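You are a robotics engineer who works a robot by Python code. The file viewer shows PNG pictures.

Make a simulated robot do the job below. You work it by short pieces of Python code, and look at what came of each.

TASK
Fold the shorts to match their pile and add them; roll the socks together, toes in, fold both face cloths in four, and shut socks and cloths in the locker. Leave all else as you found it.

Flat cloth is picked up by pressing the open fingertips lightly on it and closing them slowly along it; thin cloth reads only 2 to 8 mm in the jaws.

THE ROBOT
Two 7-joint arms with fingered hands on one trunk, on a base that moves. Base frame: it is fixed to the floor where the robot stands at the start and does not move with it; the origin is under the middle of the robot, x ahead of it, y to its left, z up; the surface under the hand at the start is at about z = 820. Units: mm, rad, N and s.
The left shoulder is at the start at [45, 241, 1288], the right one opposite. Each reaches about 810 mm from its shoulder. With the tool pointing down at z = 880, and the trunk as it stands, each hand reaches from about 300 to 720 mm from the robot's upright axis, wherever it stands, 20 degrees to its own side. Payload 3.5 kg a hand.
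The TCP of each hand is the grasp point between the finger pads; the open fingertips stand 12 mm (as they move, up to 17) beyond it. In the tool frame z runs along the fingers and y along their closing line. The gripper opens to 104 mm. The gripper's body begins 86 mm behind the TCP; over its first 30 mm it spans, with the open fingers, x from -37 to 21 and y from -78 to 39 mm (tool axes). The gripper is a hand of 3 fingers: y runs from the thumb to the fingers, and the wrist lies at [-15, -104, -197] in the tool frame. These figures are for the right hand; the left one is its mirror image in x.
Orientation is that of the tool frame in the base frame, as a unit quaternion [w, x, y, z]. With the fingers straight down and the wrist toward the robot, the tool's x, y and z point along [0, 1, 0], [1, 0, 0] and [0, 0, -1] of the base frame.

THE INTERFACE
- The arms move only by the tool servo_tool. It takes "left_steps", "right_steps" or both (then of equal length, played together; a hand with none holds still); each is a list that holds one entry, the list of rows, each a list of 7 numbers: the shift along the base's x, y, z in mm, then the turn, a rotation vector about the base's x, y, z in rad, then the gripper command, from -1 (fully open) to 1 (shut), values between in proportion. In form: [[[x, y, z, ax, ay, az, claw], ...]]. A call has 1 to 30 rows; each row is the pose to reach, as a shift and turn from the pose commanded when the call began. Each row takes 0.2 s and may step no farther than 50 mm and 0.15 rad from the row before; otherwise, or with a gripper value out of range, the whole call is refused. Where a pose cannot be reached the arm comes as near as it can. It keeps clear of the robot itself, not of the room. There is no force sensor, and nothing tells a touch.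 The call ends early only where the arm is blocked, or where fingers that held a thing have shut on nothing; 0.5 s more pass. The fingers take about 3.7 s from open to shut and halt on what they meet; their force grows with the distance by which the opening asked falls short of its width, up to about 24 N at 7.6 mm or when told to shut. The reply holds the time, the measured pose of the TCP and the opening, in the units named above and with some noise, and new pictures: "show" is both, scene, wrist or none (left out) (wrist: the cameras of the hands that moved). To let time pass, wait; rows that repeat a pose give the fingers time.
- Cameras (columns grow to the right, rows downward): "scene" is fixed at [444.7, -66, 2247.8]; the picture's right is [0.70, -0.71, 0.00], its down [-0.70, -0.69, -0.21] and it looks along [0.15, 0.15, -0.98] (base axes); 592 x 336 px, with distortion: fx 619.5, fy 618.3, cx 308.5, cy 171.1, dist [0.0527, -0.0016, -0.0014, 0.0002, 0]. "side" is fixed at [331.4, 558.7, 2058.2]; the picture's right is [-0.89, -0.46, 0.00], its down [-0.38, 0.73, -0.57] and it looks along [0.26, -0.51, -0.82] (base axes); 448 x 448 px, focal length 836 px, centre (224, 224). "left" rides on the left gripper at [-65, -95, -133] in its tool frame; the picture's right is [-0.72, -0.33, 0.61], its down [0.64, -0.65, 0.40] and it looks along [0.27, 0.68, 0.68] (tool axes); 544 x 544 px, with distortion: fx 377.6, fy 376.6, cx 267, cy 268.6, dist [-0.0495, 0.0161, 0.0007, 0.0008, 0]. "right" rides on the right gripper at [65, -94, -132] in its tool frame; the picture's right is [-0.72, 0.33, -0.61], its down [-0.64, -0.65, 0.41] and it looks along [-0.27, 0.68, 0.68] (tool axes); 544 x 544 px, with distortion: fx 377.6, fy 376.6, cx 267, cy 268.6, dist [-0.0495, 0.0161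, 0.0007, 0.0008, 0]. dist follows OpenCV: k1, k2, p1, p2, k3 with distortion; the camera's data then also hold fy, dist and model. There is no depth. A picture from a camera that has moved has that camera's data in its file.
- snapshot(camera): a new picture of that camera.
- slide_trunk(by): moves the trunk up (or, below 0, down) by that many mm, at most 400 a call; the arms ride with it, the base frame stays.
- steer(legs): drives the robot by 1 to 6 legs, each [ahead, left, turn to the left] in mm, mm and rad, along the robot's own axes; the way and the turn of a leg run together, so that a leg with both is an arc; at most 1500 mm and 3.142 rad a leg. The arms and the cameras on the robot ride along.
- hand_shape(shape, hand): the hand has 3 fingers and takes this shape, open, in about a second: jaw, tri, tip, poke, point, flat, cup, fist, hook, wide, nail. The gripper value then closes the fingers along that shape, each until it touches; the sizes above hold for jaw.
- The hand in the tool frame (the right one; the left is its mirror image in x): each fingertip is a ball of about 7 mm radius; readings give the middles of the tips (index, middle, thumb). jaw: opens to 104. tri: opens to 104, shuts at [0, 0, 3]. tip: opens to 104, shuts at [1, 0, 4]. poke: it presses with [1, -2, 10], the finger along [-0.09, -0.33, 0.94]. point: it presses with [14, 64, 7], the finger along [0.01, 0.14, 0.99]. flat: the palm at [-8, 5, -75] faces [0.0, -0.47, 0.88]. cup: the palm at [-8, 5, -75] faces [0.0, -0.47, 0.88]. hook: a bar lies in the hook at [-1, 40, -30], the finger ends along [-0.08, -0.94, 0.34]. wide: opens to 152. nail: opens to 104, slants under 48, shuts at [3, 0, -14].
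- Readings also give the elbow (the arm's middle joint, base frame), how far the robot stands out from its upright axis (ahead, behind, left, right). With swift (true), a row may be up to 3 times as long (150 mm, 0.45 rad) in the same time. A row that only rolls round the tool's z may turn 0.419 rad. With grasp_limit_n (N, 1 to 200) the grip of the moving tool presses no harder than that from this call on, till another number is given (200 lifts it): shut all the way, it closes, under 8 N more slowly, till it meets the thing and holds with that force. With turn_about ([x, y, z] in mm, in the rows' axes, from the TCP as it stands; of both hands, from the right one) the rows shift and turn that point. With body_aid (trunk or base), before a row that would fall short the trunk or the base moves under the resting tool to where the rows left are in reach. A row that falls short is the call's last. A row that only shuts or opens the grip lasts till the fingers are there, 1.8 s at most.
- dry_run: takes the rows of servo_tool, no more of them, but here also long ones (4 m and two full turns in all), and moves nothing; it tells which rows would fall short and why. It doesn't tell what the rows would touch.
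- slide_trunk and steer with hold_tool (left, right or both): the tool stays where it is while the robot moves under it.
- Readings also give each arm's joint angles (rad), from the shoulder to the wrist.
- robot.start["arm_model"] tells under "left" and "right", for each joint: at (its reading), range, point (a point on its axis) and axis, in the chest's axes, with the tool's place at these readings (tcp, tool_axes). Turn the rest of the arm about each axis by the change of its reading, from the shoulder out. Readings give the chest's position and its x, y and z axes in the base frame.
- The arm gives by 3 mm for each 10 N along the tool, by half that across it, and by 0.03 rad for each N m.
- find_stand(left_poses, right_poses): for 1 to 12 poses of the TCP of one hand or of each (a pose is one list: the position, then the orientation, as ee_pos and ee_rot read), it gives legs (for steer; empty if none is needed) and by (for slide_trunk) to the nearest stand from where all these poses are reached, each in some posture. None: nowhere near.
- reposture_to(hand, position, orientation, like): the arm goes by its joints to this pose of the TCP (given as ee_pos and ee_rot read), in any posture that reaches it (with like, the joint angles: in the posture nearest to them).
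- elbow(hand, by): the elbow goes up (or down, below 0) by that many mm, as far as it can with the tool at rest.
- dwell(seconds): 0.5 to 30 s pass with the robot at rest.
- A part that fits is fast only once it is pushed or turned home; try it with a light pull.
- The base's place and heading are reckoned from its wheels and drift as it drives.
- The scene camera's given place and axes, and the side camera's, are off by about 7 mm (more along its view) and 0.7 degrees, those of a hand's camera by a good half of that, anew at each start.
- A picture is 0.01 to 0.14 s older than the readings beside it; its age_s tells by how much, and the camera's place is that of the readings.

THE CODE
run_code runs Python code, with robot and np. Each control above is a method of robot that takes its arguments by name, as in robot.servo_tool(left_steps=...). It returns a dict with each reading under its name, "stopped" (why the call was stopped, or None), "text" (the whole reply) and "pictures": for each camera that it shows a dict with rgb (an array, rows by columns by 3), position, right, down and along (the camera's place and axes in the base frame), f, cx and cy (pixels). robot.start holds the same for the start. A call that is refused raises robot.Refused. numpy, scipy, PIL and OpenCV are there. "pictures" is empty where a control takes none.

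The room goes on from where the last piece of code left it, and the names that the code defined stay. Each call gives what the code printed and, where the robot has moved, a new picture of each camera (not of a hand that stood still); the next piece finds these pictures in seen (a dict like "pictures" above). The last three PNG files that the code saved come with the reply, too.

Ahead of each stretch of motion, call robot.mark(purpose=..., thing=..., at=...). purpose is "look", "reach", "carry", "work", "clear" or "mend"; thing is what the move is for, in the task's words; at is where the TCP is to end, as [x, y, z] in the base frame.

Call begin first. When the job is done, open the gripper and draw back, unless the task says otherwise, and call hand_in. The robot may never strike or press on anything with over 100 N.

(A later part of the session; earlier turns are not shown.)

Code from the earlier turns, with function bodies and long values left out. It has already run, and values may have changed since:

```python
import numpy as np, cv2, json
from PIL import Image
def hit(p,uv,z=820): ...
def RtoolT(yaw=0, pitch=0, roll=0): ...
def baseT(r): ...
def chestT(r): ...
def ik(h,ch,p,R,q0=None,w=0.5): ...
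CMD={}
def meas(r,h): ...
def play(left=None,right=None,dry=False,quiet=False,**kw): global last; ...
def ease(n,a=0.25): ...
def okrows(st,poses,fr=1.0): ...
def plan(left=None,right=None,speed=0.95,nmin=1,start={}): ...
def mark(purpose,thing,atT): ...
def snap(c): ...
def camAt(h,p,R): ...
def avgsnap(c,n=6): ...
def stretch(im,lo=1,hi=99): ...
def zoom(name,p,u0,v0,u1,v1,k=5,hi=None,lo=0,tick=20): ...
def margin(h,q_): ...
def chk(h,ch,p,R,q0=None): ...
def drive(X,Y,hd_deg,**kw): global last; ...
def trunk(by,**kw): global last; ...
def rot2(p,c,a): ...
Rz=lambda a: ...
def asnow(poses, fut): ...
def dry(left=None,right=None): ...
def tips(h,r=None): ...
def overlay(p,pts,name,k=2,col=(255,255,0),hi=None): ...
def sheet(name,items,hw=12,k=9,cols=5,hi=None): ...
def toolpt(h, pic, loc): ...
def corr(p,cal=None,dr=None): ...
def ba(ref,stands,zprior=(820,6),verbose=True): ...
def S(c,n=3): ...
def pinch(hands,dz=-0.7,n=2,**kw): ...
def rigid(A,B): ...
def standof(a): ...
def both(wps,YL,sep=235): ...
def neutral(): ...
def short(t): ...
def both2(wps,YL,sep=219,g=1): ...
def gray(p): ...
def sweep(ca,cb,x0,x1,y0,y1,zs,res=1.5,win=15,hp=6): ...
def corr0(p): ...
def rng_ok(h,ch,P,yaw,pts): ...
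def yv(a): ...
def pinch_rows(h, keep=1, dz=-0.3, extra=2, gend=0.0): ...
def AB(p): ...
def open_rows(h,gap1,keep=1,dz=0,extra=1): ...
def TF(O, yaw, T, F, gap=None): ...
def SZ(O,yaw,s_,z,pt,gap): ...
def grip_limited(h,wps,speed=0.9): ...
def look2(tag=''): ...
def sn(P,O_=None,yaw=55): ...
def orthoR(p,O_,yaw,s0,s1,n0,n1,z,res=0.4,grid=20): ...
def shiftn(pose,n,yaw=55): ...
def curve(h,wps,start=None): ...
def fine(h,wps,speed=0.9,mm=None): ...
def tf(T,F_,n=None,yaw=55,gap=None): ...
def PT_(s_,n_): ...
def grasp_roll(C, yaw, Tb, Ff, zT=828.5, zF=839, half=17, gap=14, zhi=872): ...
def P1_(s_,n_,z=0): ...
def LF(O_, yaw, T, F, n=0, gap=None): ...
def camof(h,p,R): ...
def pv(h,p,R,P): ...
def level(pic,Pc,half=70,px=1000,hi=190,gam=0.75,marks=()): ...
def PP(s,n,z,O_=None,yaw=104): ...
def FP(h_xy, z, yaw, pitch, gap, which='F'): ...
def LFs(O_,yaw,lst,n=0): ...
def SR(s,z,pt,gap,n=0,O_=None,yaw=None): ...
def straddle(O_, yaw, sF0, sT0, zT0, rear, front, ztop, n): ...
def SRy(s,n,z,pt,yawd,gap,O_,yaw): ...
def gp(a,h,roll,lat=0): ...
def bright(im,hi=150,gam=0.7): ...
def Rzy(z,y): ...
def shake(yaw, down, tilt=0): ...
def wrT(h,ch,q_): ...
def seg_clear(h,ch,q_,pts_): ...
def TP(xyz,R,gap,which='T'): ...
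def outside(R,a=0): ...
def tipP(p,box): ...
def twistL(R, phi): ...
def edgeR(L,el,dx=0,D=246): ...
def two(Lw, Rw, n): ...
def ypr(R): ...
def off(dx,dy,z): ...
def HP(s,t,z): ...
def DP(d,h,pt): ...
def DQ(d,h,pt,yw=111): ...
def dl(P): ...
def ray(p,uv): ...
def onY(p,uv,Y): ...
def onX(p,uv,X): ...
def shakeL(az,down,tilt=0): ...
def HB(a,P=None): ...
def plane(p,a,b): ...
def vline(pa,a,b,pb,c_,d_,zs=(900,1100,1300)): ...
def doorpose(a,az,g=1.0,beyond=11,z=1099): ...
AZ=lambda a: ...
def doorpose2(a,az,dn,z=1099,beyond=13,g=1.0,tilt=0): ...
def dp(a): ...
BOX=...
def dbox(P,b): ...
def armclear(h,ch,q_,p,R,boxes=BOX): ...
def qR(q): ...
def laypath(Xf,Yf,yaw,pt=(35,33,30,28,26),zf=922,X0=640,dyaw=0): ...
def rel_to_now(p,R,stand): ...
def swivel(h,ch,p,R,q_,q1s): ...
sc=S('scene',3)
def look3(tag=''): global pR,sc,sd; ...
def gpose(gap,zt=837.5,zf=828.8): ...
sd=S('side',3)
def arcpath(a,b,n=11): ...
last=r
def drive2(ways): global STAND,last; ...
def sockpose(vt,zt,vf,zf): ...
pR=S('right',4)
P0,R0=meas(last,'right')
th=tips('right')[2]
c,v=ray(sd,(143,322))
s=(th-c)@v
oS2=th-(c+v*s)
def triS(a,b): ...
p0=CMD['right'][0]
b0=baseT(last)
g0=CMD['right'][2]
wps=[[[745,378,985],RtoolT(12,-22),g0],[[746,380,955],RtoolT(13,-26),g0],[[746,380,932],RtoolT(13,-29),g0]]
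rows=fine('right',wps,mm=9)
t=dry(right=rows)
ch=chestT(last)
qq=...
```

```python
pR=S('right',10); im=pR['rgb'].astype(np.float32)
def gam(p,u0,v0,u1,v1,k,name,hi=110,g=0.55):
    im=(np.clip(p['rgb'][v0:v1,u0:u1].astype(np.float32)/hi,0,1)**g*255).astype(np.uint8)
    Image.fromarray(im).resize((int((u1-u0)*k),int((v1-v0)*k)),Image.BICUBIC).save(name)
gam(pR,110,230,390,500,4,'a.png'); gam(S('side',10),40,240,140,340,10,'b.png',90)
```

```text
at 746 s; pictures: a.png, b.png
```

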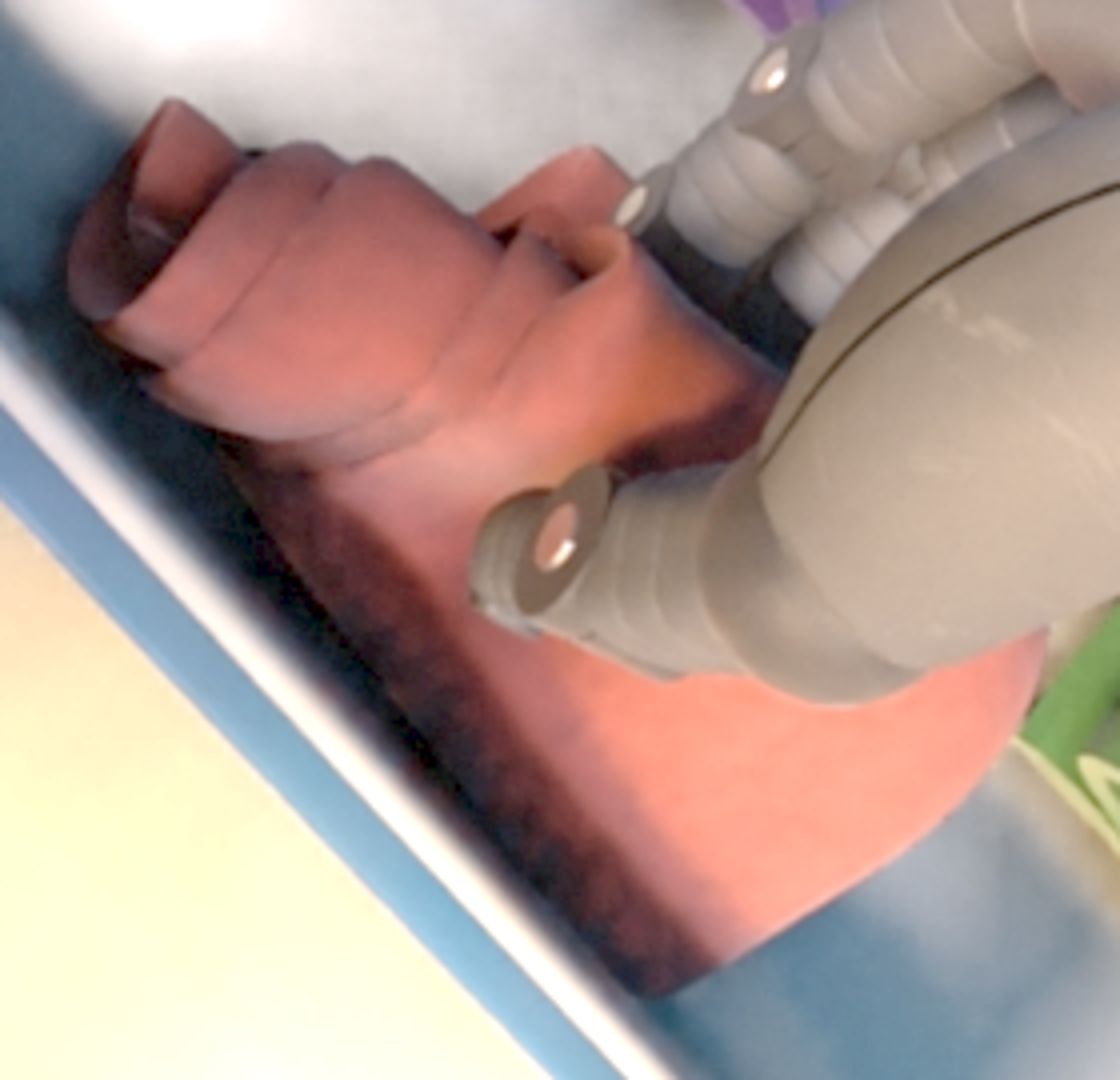

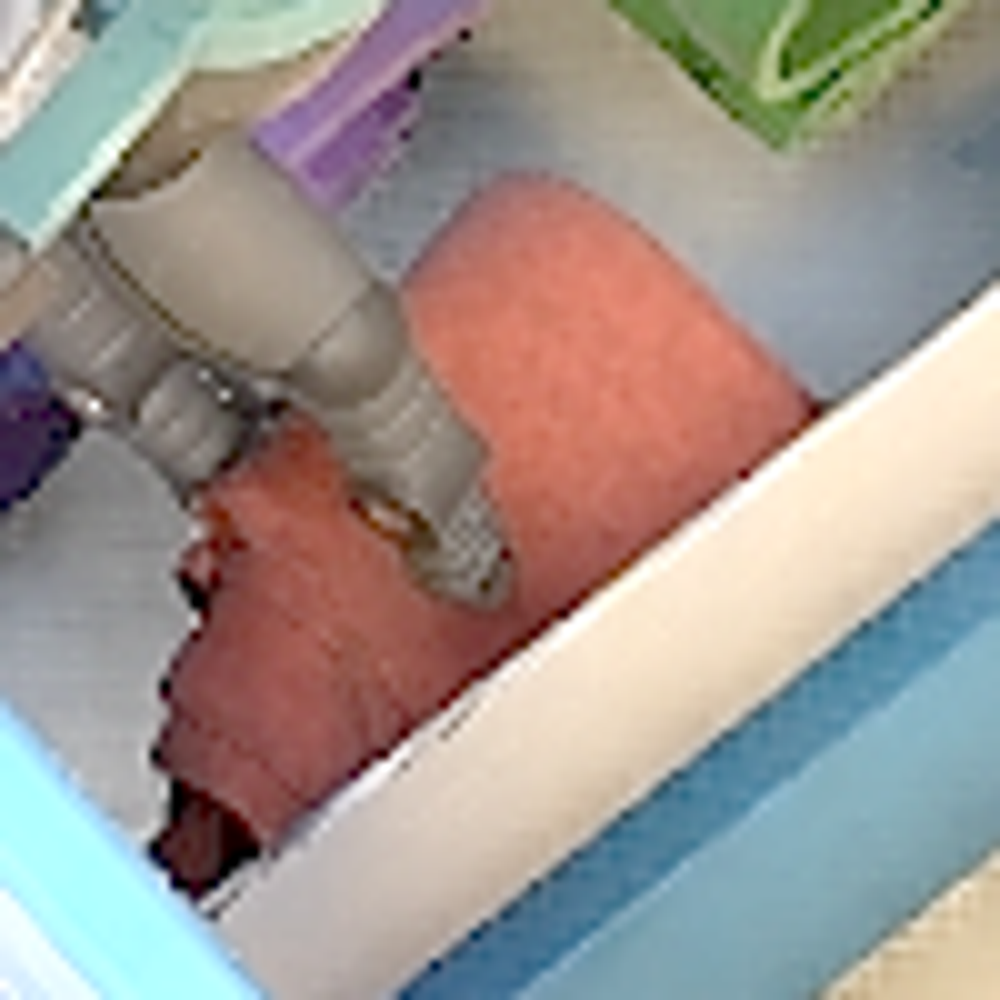

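```python
g0=CMD['right'][2]; ch=chestT(last); qq=np.array(last['right_joint angles'])
W1=[[[752,381,958],RtoolT(12,-22),g0],[[768,383,960],RtoolT(10,-14),g0],[[786,385,946],RtoolT(8,-6),g0]]
W2=[[[780,384,948],RtoolT(6,8),g0],[[768,383,949],RtoolT(5,24),g0]]
for p,R,_ in W1+W2:
    p=np.array(p,float); qq,e=ik('right',ch,p,R,qq); print(p,round(e),qq.round(2),*armclear('right',ch,qq,p,R))
rows=fine('right',W1,mm=9); print(dry(right=rows+plan(right=W2,start={'right':list(rows[-1])},nmin=6)['right']))
```

```text
[752. 381. 958.] 0 [ 1.51  0.12 -1.09  0.87  0.9  -1.61  0.9 ] [(39, 'cam', 'door'), (55, 'up', 'Rwall')] [ 593.  123. 1137.] [ 733.  361. 1180.]
[768. 383. 960.] 0 [ 1.49  0.17 -1.12  0.99  0.81 -1.57  1.  ] [(39, 'cam', 'door'), (47, 'up', 'Rwall')] [ 597.  111. 1131.] [ 718.  359. 1177.]
[786. 385. 946.] 0 [ 1.45  0.19 -1.17  1.06  0.68 -1.49  1.1 ] [(37, 'cam', 'door'), (45, 'up', 'Rwall')] [ 597.  103. 1118.] [ 706.  358. 1153.]
[780. 384. 948.] 0 [ 1.39  0.26 -1.25  1.33  0.44 -1.53  1.33] [(30, 'thumb', 'rim'), (38, 'cam', 'door')] [ 600.   82. 1100.] [ 651.  355. 1129.]
[768. 383. 949.] 0 [ 1.34  0.29 -1.38  1.52  0.14 -1.61  1.53] [(10, 'thumb', 'rim'), (28, 'palm', 'rim')] [ 596.   73. 1082.] [ 594.  353. 1087.]
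every row is in reach
at 746 s; pictures: scene, side
```

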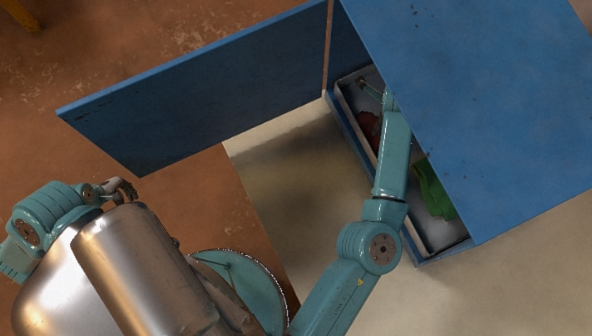

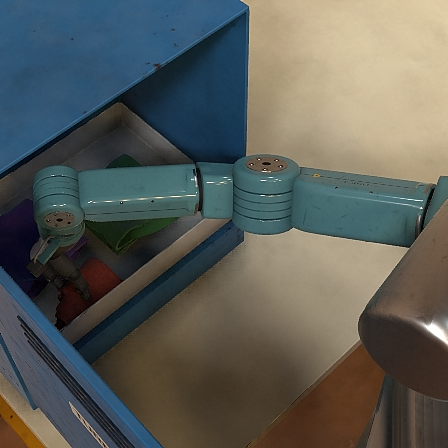

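```python
mark('mend','socks',[768,383,949])
play(right=rows); print(armclear('right',chestT(last),np.array(last['right_joint angles']),*meas(last,'right')))
pR=S('right',6); gam(pR,60,180,420,544,3,'a.png'); gam(S('side',8),0,210,150,350,7,'b.png',90)
```

```text
L [102.8 563.9 500.7] ypr [ 74.1 -29.  -20.5] err [0.3 0.1 0. ] gap 33.1 q [-0.45  0.3   0.2   1.21  0.99 -0.5   0.21] elb [-66. 441. 933.]
R [786.1 385.2 946.4] ypr [ 8.  -6.2  0. ] err [0.1 0.2 0.4] gap 9.8 q [ 1.46  0.2  -1.19  1.06  0.71 -1.48  1.11] elb [ 599.  102. 1122.]
t 749.6 base [150.049 175.38    0.482] chest [ 193.2  198.5 1188.6]
([(37, 'cam', 'door'), (44, 'up', 'Rwall')], array([ 599.,  102., 1122.]), array([ 707.,  358., 1154.]))
at 750 s; pictures: scene, right, side, a.png, b.png
```

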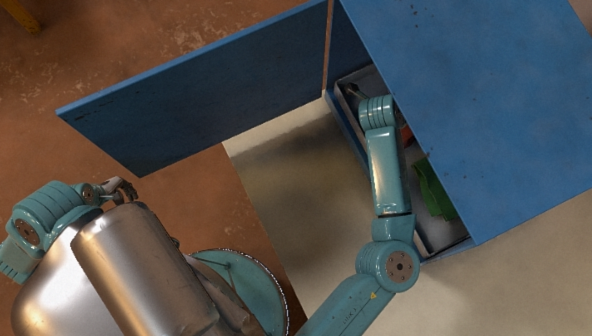

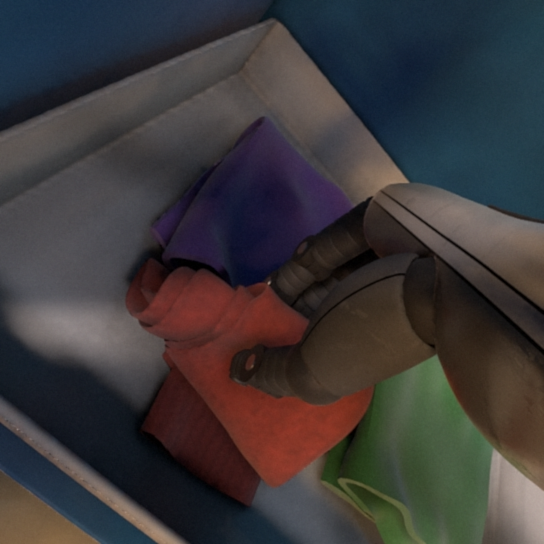

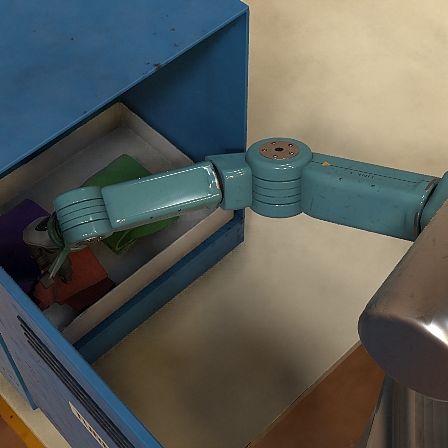

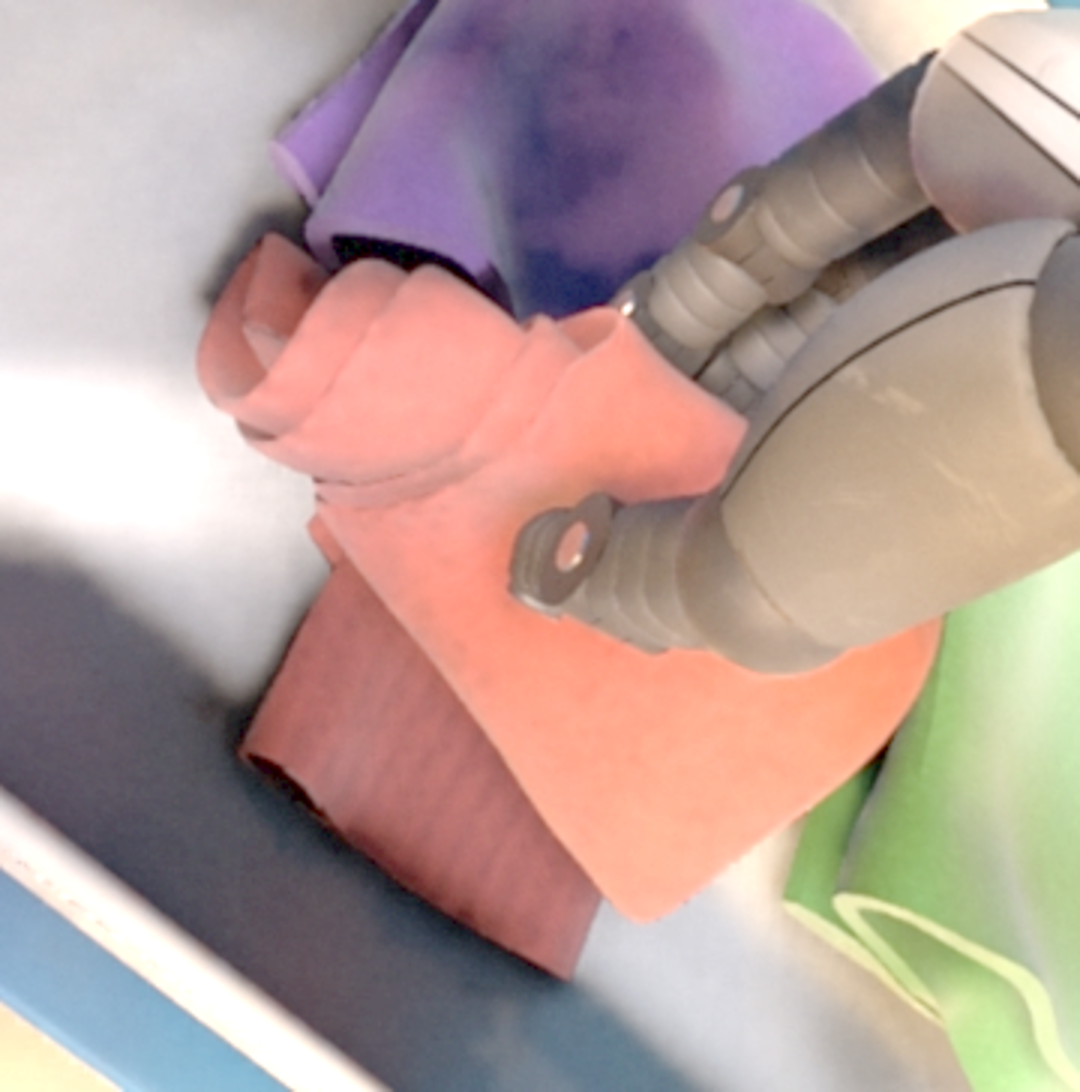

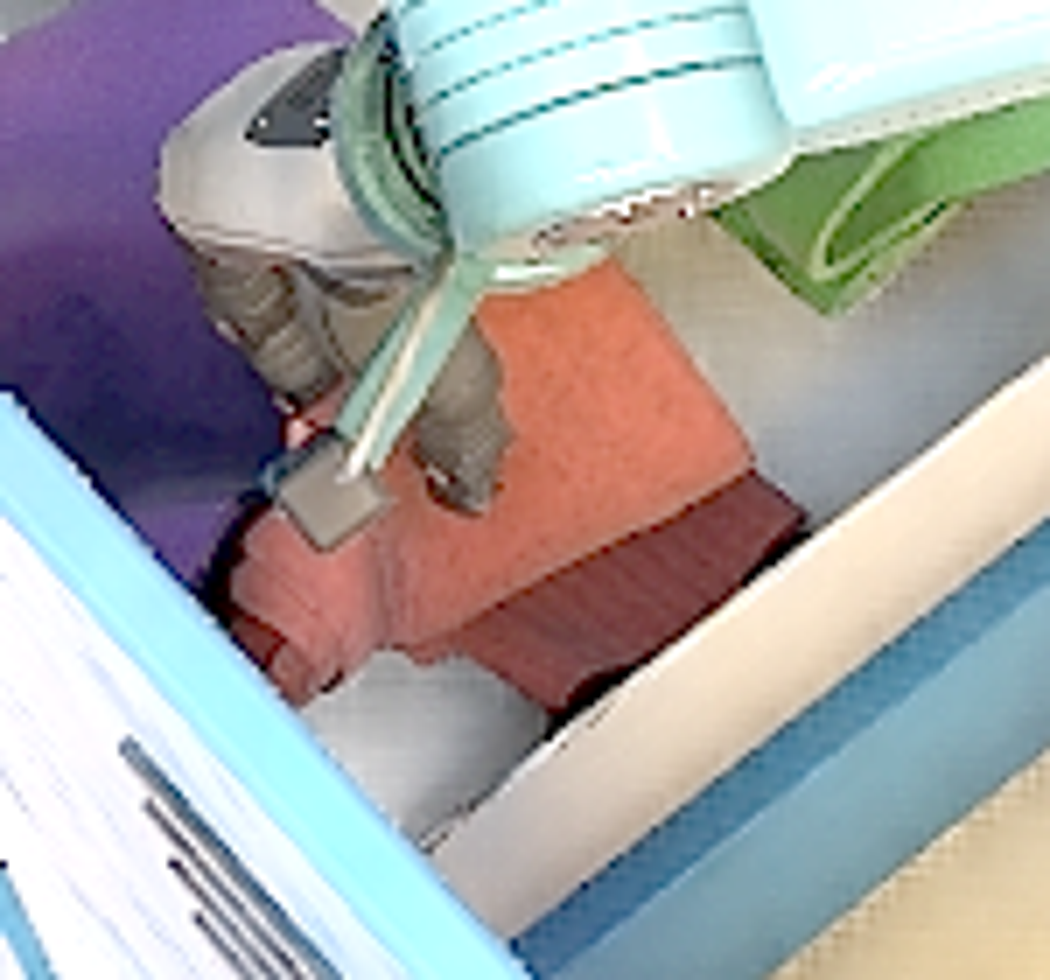

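```python
mark('work','socks',[762,383,952])
W2=[[[777,384,950],RtoolT(7,10),g0],[[763,383,952],RtoolT(7,27),g0]]
rows=fine('right',W2,mm=6); t=dry(right=rows); assert 'short' not in t,t
play(right=rows); print(armclear('right',chestT(last),np.array(last['right_joint angles']),*meas(last,'right'))); print(tips('right').round(1))
pR=S('right',6); gam(pR,0,120,420,544,2.5,'a.png'); gam(S('side',8),0,210,170,370,6,'b.png',100); gam(S('scene',8),310,70,430,190,8,'c.png',130)
```

```text
L [102.8 563.9 500.7] ypr [ 74.1 -29.  -20.5] err [0.3 0.1 0. ] gap 33.1 q [-0.45  0.3   0.2   1.21  0.99 -0.5   0.21] elb [-66. 441. 933.]
R [762.7 382.6 952.3] ypr [ 7.  27.  -0.1] err [-0.3 -0.4  0.3] gap 6.2 q [ 1.36  0.31 -1.45  1.58  0.12 -1.61  1.57] elb [ 600.   66. 1087.]
t 751.4 base [150.049 175.38    0.482] chest [ 193.1  198.3 1189.1]
([(10, 'thumb', 'rim'), (28, 'palm', 'rim')], array([ 600.,   66., 1087.]), array([ 583.,  346., 1081.]))
[[776.6 390.7 954.1]
 [777.4 374.4 954. ]
 [749.5 381.7 940.8]]
at 755 s; pictures: scene, right, side, a.png, b.png, c.png
```

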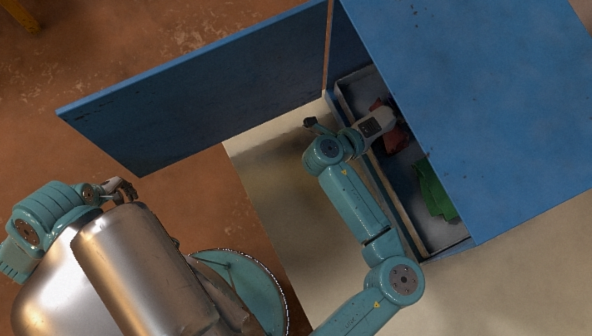

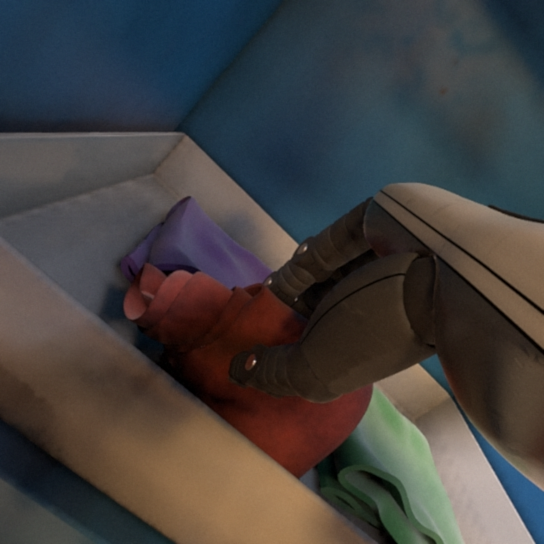

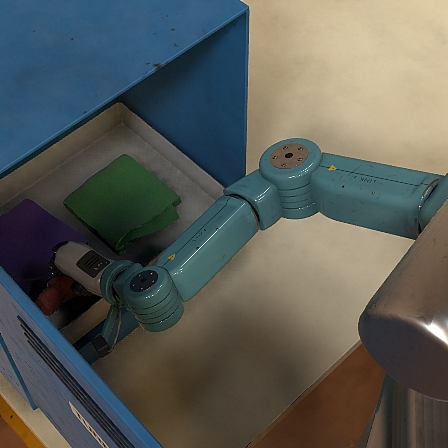

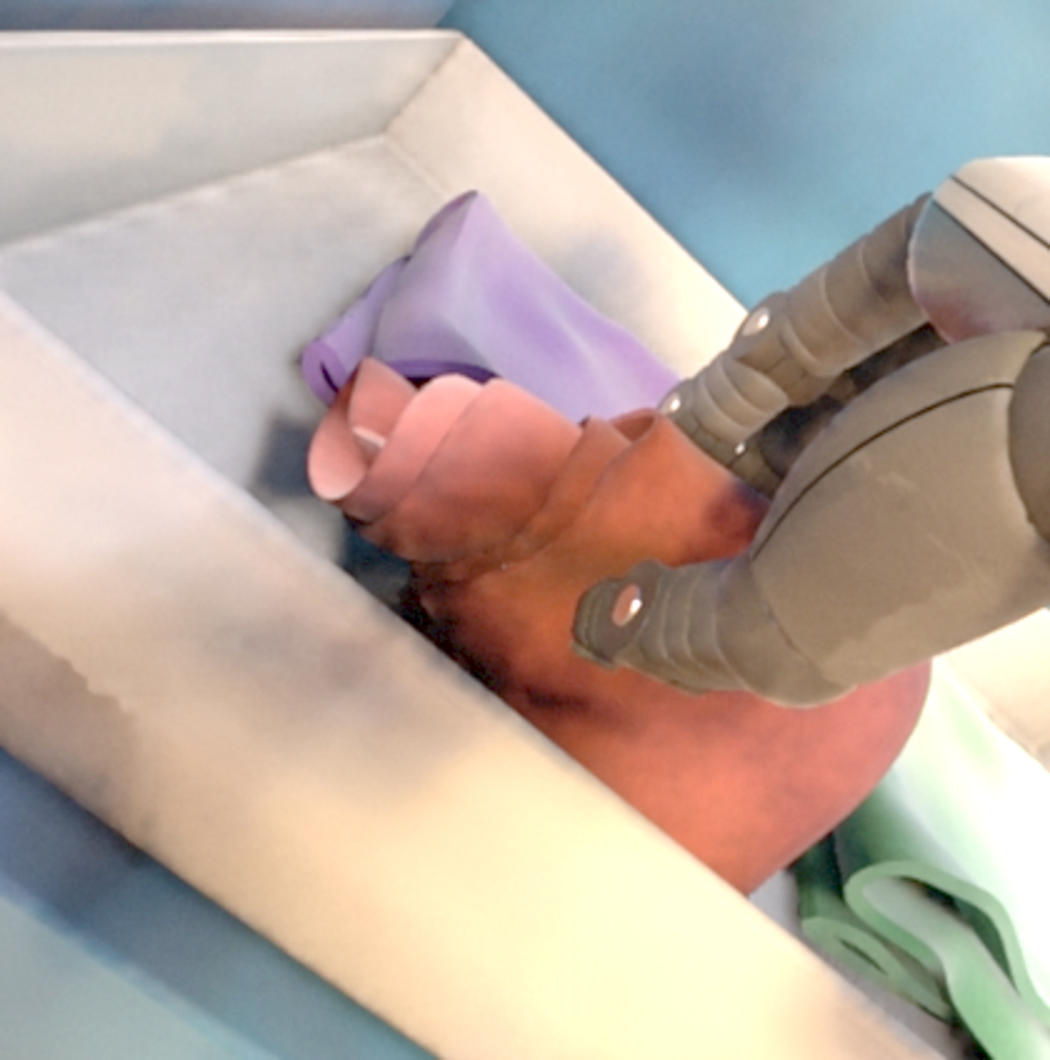

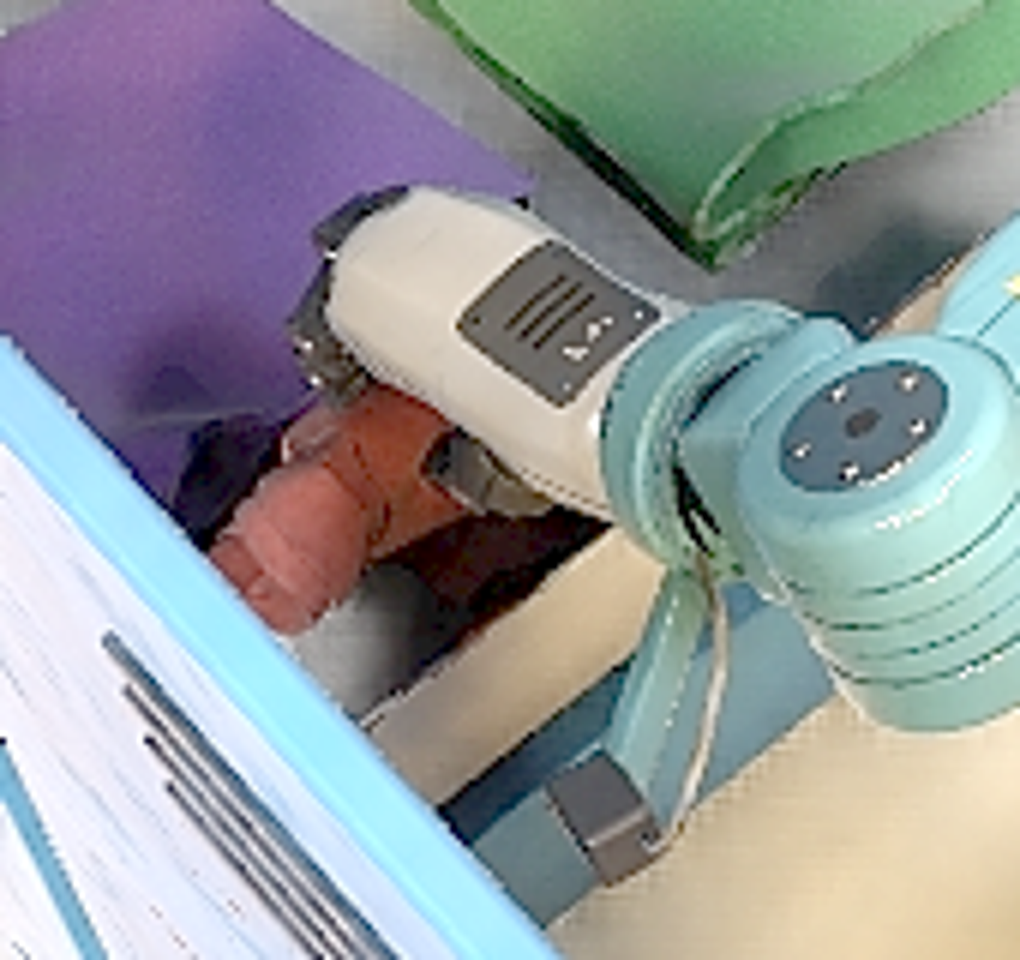

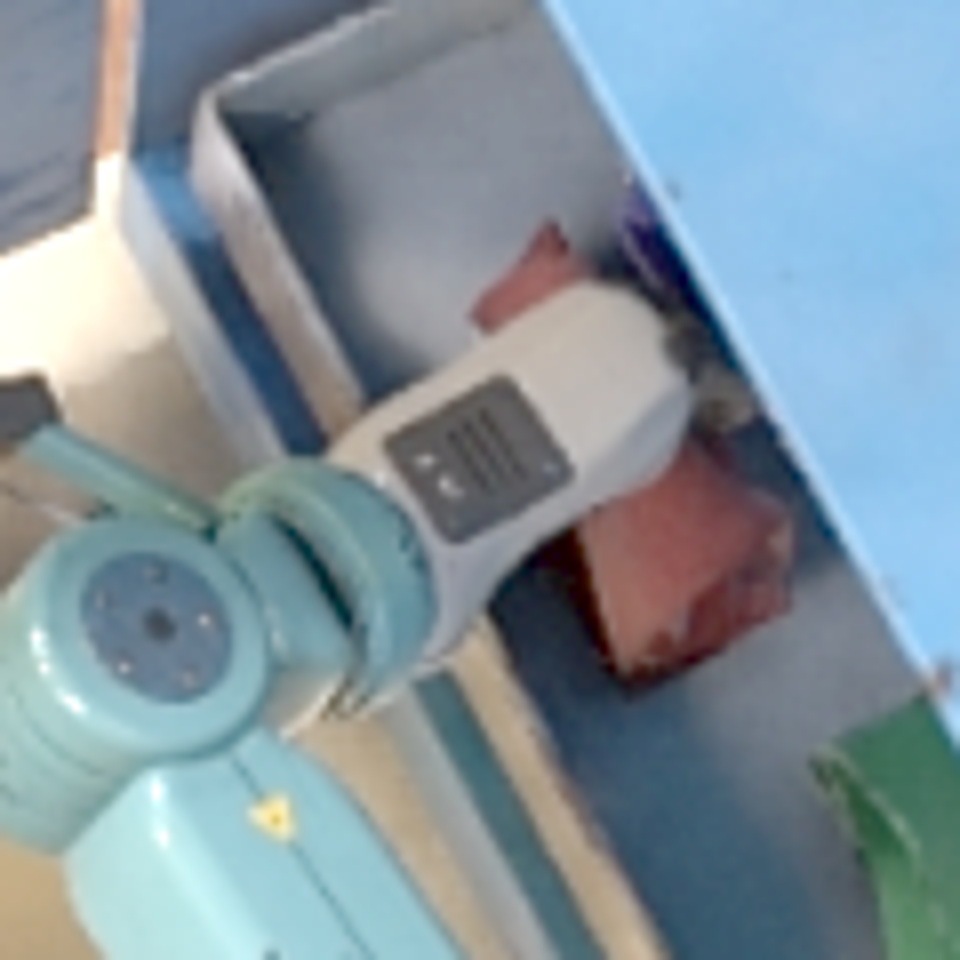

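```python
def Fp(X,z,pt,gap,yaw=7): return TP([X,383.5+(X-777)*0.12,z],RtoolT(yaw,pt),gap,'F')
K=[(777,955,25,12),(776,957,21,17),(775,959,18,22),(773,961,14,27),(770,962,10,30),(765,962,5,30),(759,962,0,29),(753,962,-4,27),(749,964,-6,25),(748,972,-6,25),(748,985,-6,25),(748,1000,-6,25),(748,1008,-6,25)]
rows=[Fp(*k) for k in K]
for (p,R,g),k in zip(rows,K):
    gp_=k[3]; pts_=[(p+R@np.array([0,-(gp_/2+7.8),2.6]),7.5),(p+R@np.array([0,-(gp_/2+22),-25]),12),(p+R@np.array([0,-(gp_/2+38),-55]),18)]
    print(k,[round(dbox(v,BOX['rim'])-r_) for v,r_ in pts_])
assert okrows(CMD['right'],rows,0.98)
t=dry(right=rows); assert 'short' not in t,t
play(right=rows); print(armclear('right',chestT(last),np.array(last['right_joint angles']),*meas(last,'right')))
pR=S('right',6); gam(pR,0,120,420,544,2.5,'a.png'); gam(S('side',8),0,210,170,370,6,'b.png',100); gam(S('scene',8),310,70,430,190,8,'c.png',130)
```

```text
(777, 955, 25, 12) [38, 12, 15]
(776, 957, 21, 17) [31, 11, 20]
(775, 959, 18, 22) [25, 10, 25]
(773, 961, 14, 27) [18, 13, 32]
(770, 962, 10, 30) [12, 17, 39]
(765, 962, 5, 30) [8, 22, 46]
(759, 962, 0, 29) [7, 28, 53]
(753, 962, -4, 27) [8, 31, 58]
(749, 964, -6, 25) [11, 35, 62]
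(748, 972, -6, 25) [19, 43, 70]
(748, 985, -6, 25) [32, 56, 82]
(748, 1000, -6, 25) [47, 71, 97]
(748, 1008, -6, 25) [55, 79, 105]
L [102.9 563.8 500.7] ypr [ 74.1 -29.  -20.5] err [0.3 0.  0. ] gap 33.1 q [-0.46  0.3   0.2   1.22  0.99 -0.5   0.22] elb [-67. 440. 932.]
R [ 729.2  377.5 1013.9] ypr [ 7.1 -5.9  0. ] err [ 0.3 -0.2  0.3] gap 22.6 q [ 1.52  0.25 -1.13  1.38  0.75 -1.77  1.25] elb [ 607.   88. 1138.]
t 758.5 base [150.049 175.38    0.482] chest [ 193.5  198.6 1187.7]
([(34, 'up', 'Rwall'), (43, 'cam', 'door')], array([ 607.,   88., 1138.]), array([ 648.,  352., 1221.]))
at 758 s; pictures: scene, right, side, a.png, b.png, c.png
```

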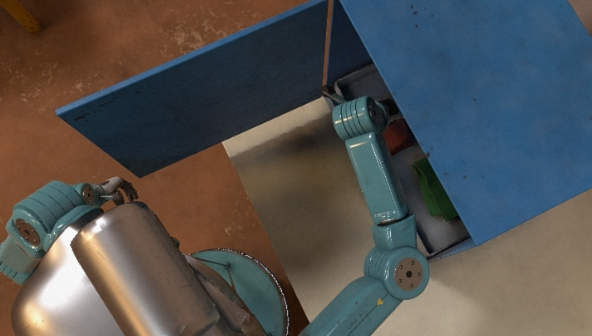

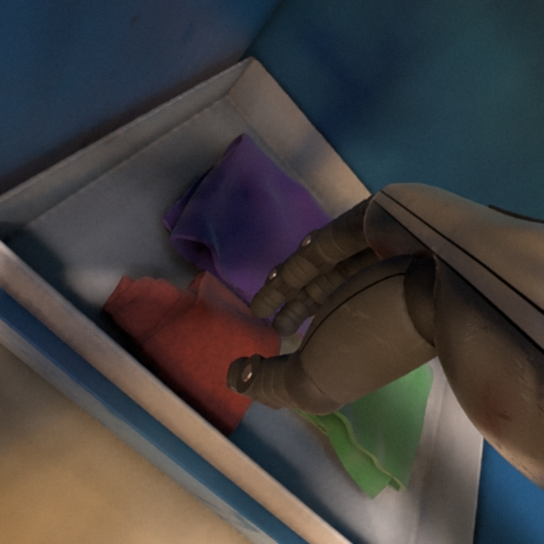

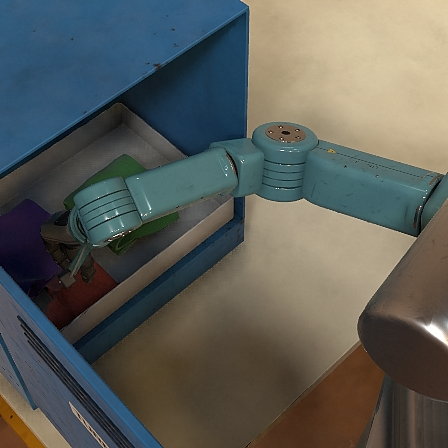

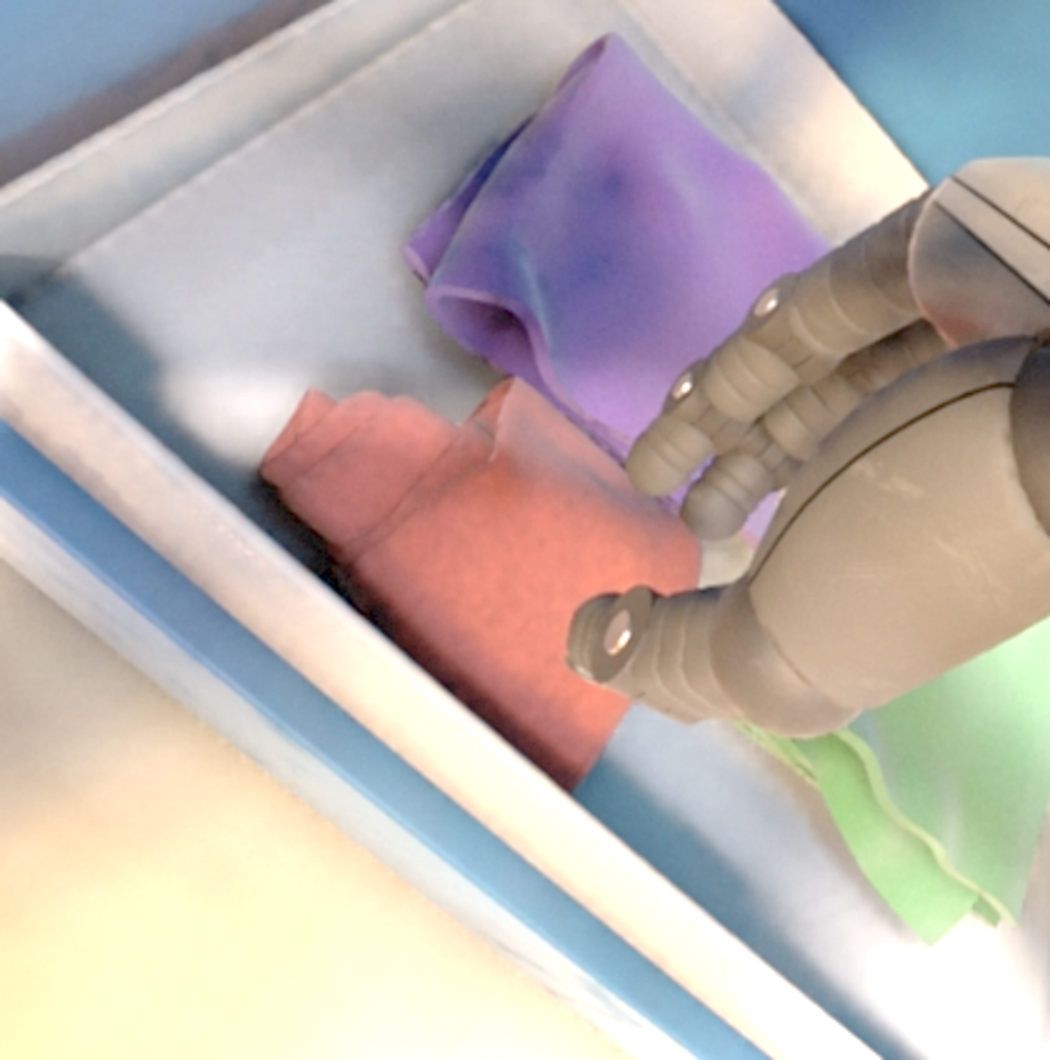

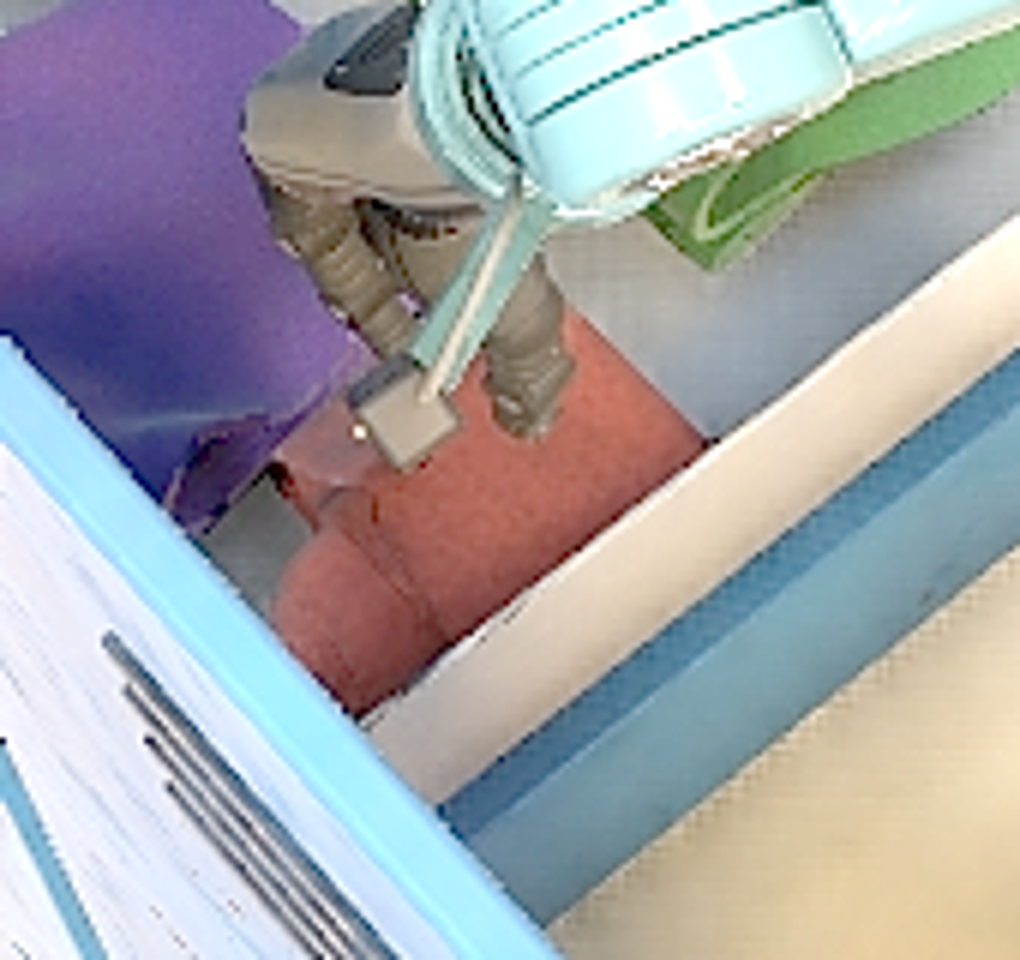

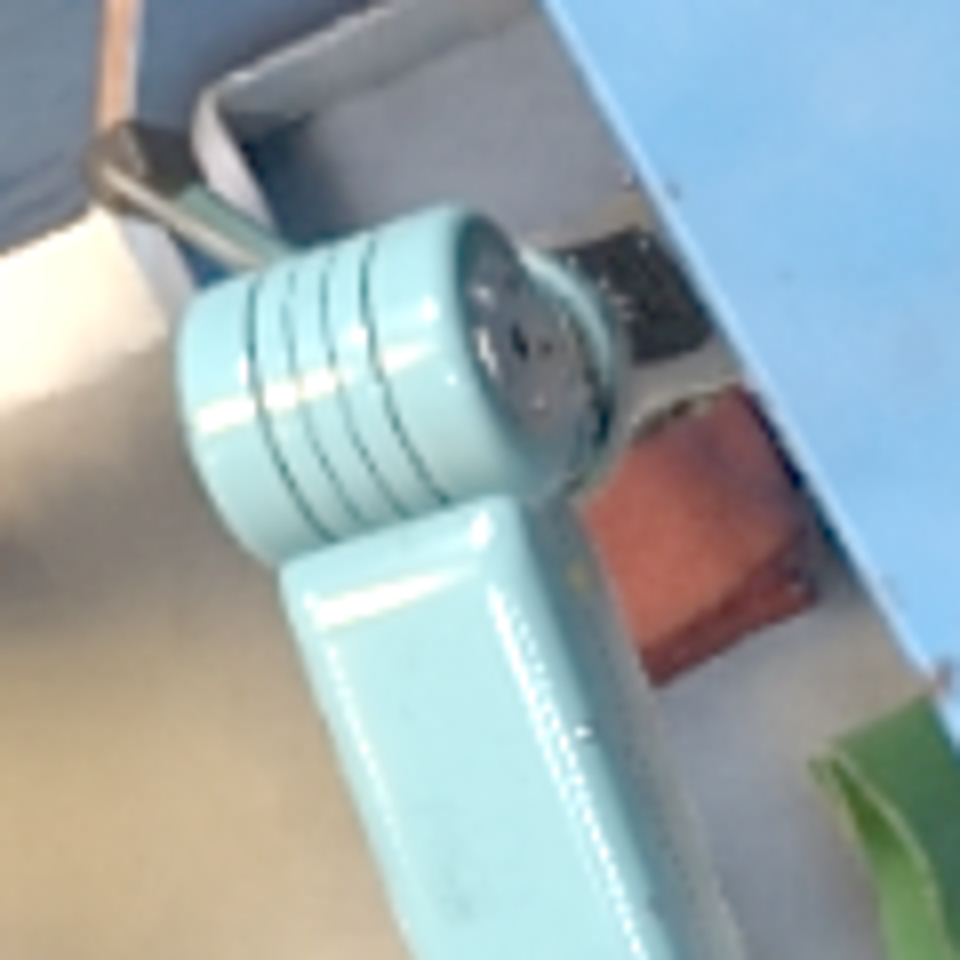

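```python
mark('clear','socks',[497,-295,1014])
pFin1=pR
drive2([(50,150,24),(-110,-205,0)])
sdF=S('side',10); scF=S('scene',10)
gam(sdF,0,90,250,360,4,'a.png',130,0.7); gam(scF,310,50,490,280,4.6,'b.png',150,0.7)
pR=S('right',3); Image.fromarray(bright(pR['rgb'],220)).resize((816,816),Image.BICUBIC).save('c.png')
```

```text
L [ 28.8 170.6 500.8] ypr [ 46.9 -29.  -20.5] err [0. 0. 0.] gap 33.1 q [-0.46  0.3   0.2   1.22  0.99 -0.51  0.22] elb [-179.  139.  932.]
R [ 501.  -280.7 1013.8] ypr [-20.   -5.8  -0. ] err [0. 0. 0.] gap 22.6 q [ 1.52  0.25 -1.13  1.38  0.75 -1.77  1.25] elb [ 260. -482. 1138.]
t 762.0 base [-111.472 -195.665    0.01 ] chest [ -57.2 -195.9 1187.7]
at 762 s; pictures: scene, right, left, side, a.png, b.png, c.png
```

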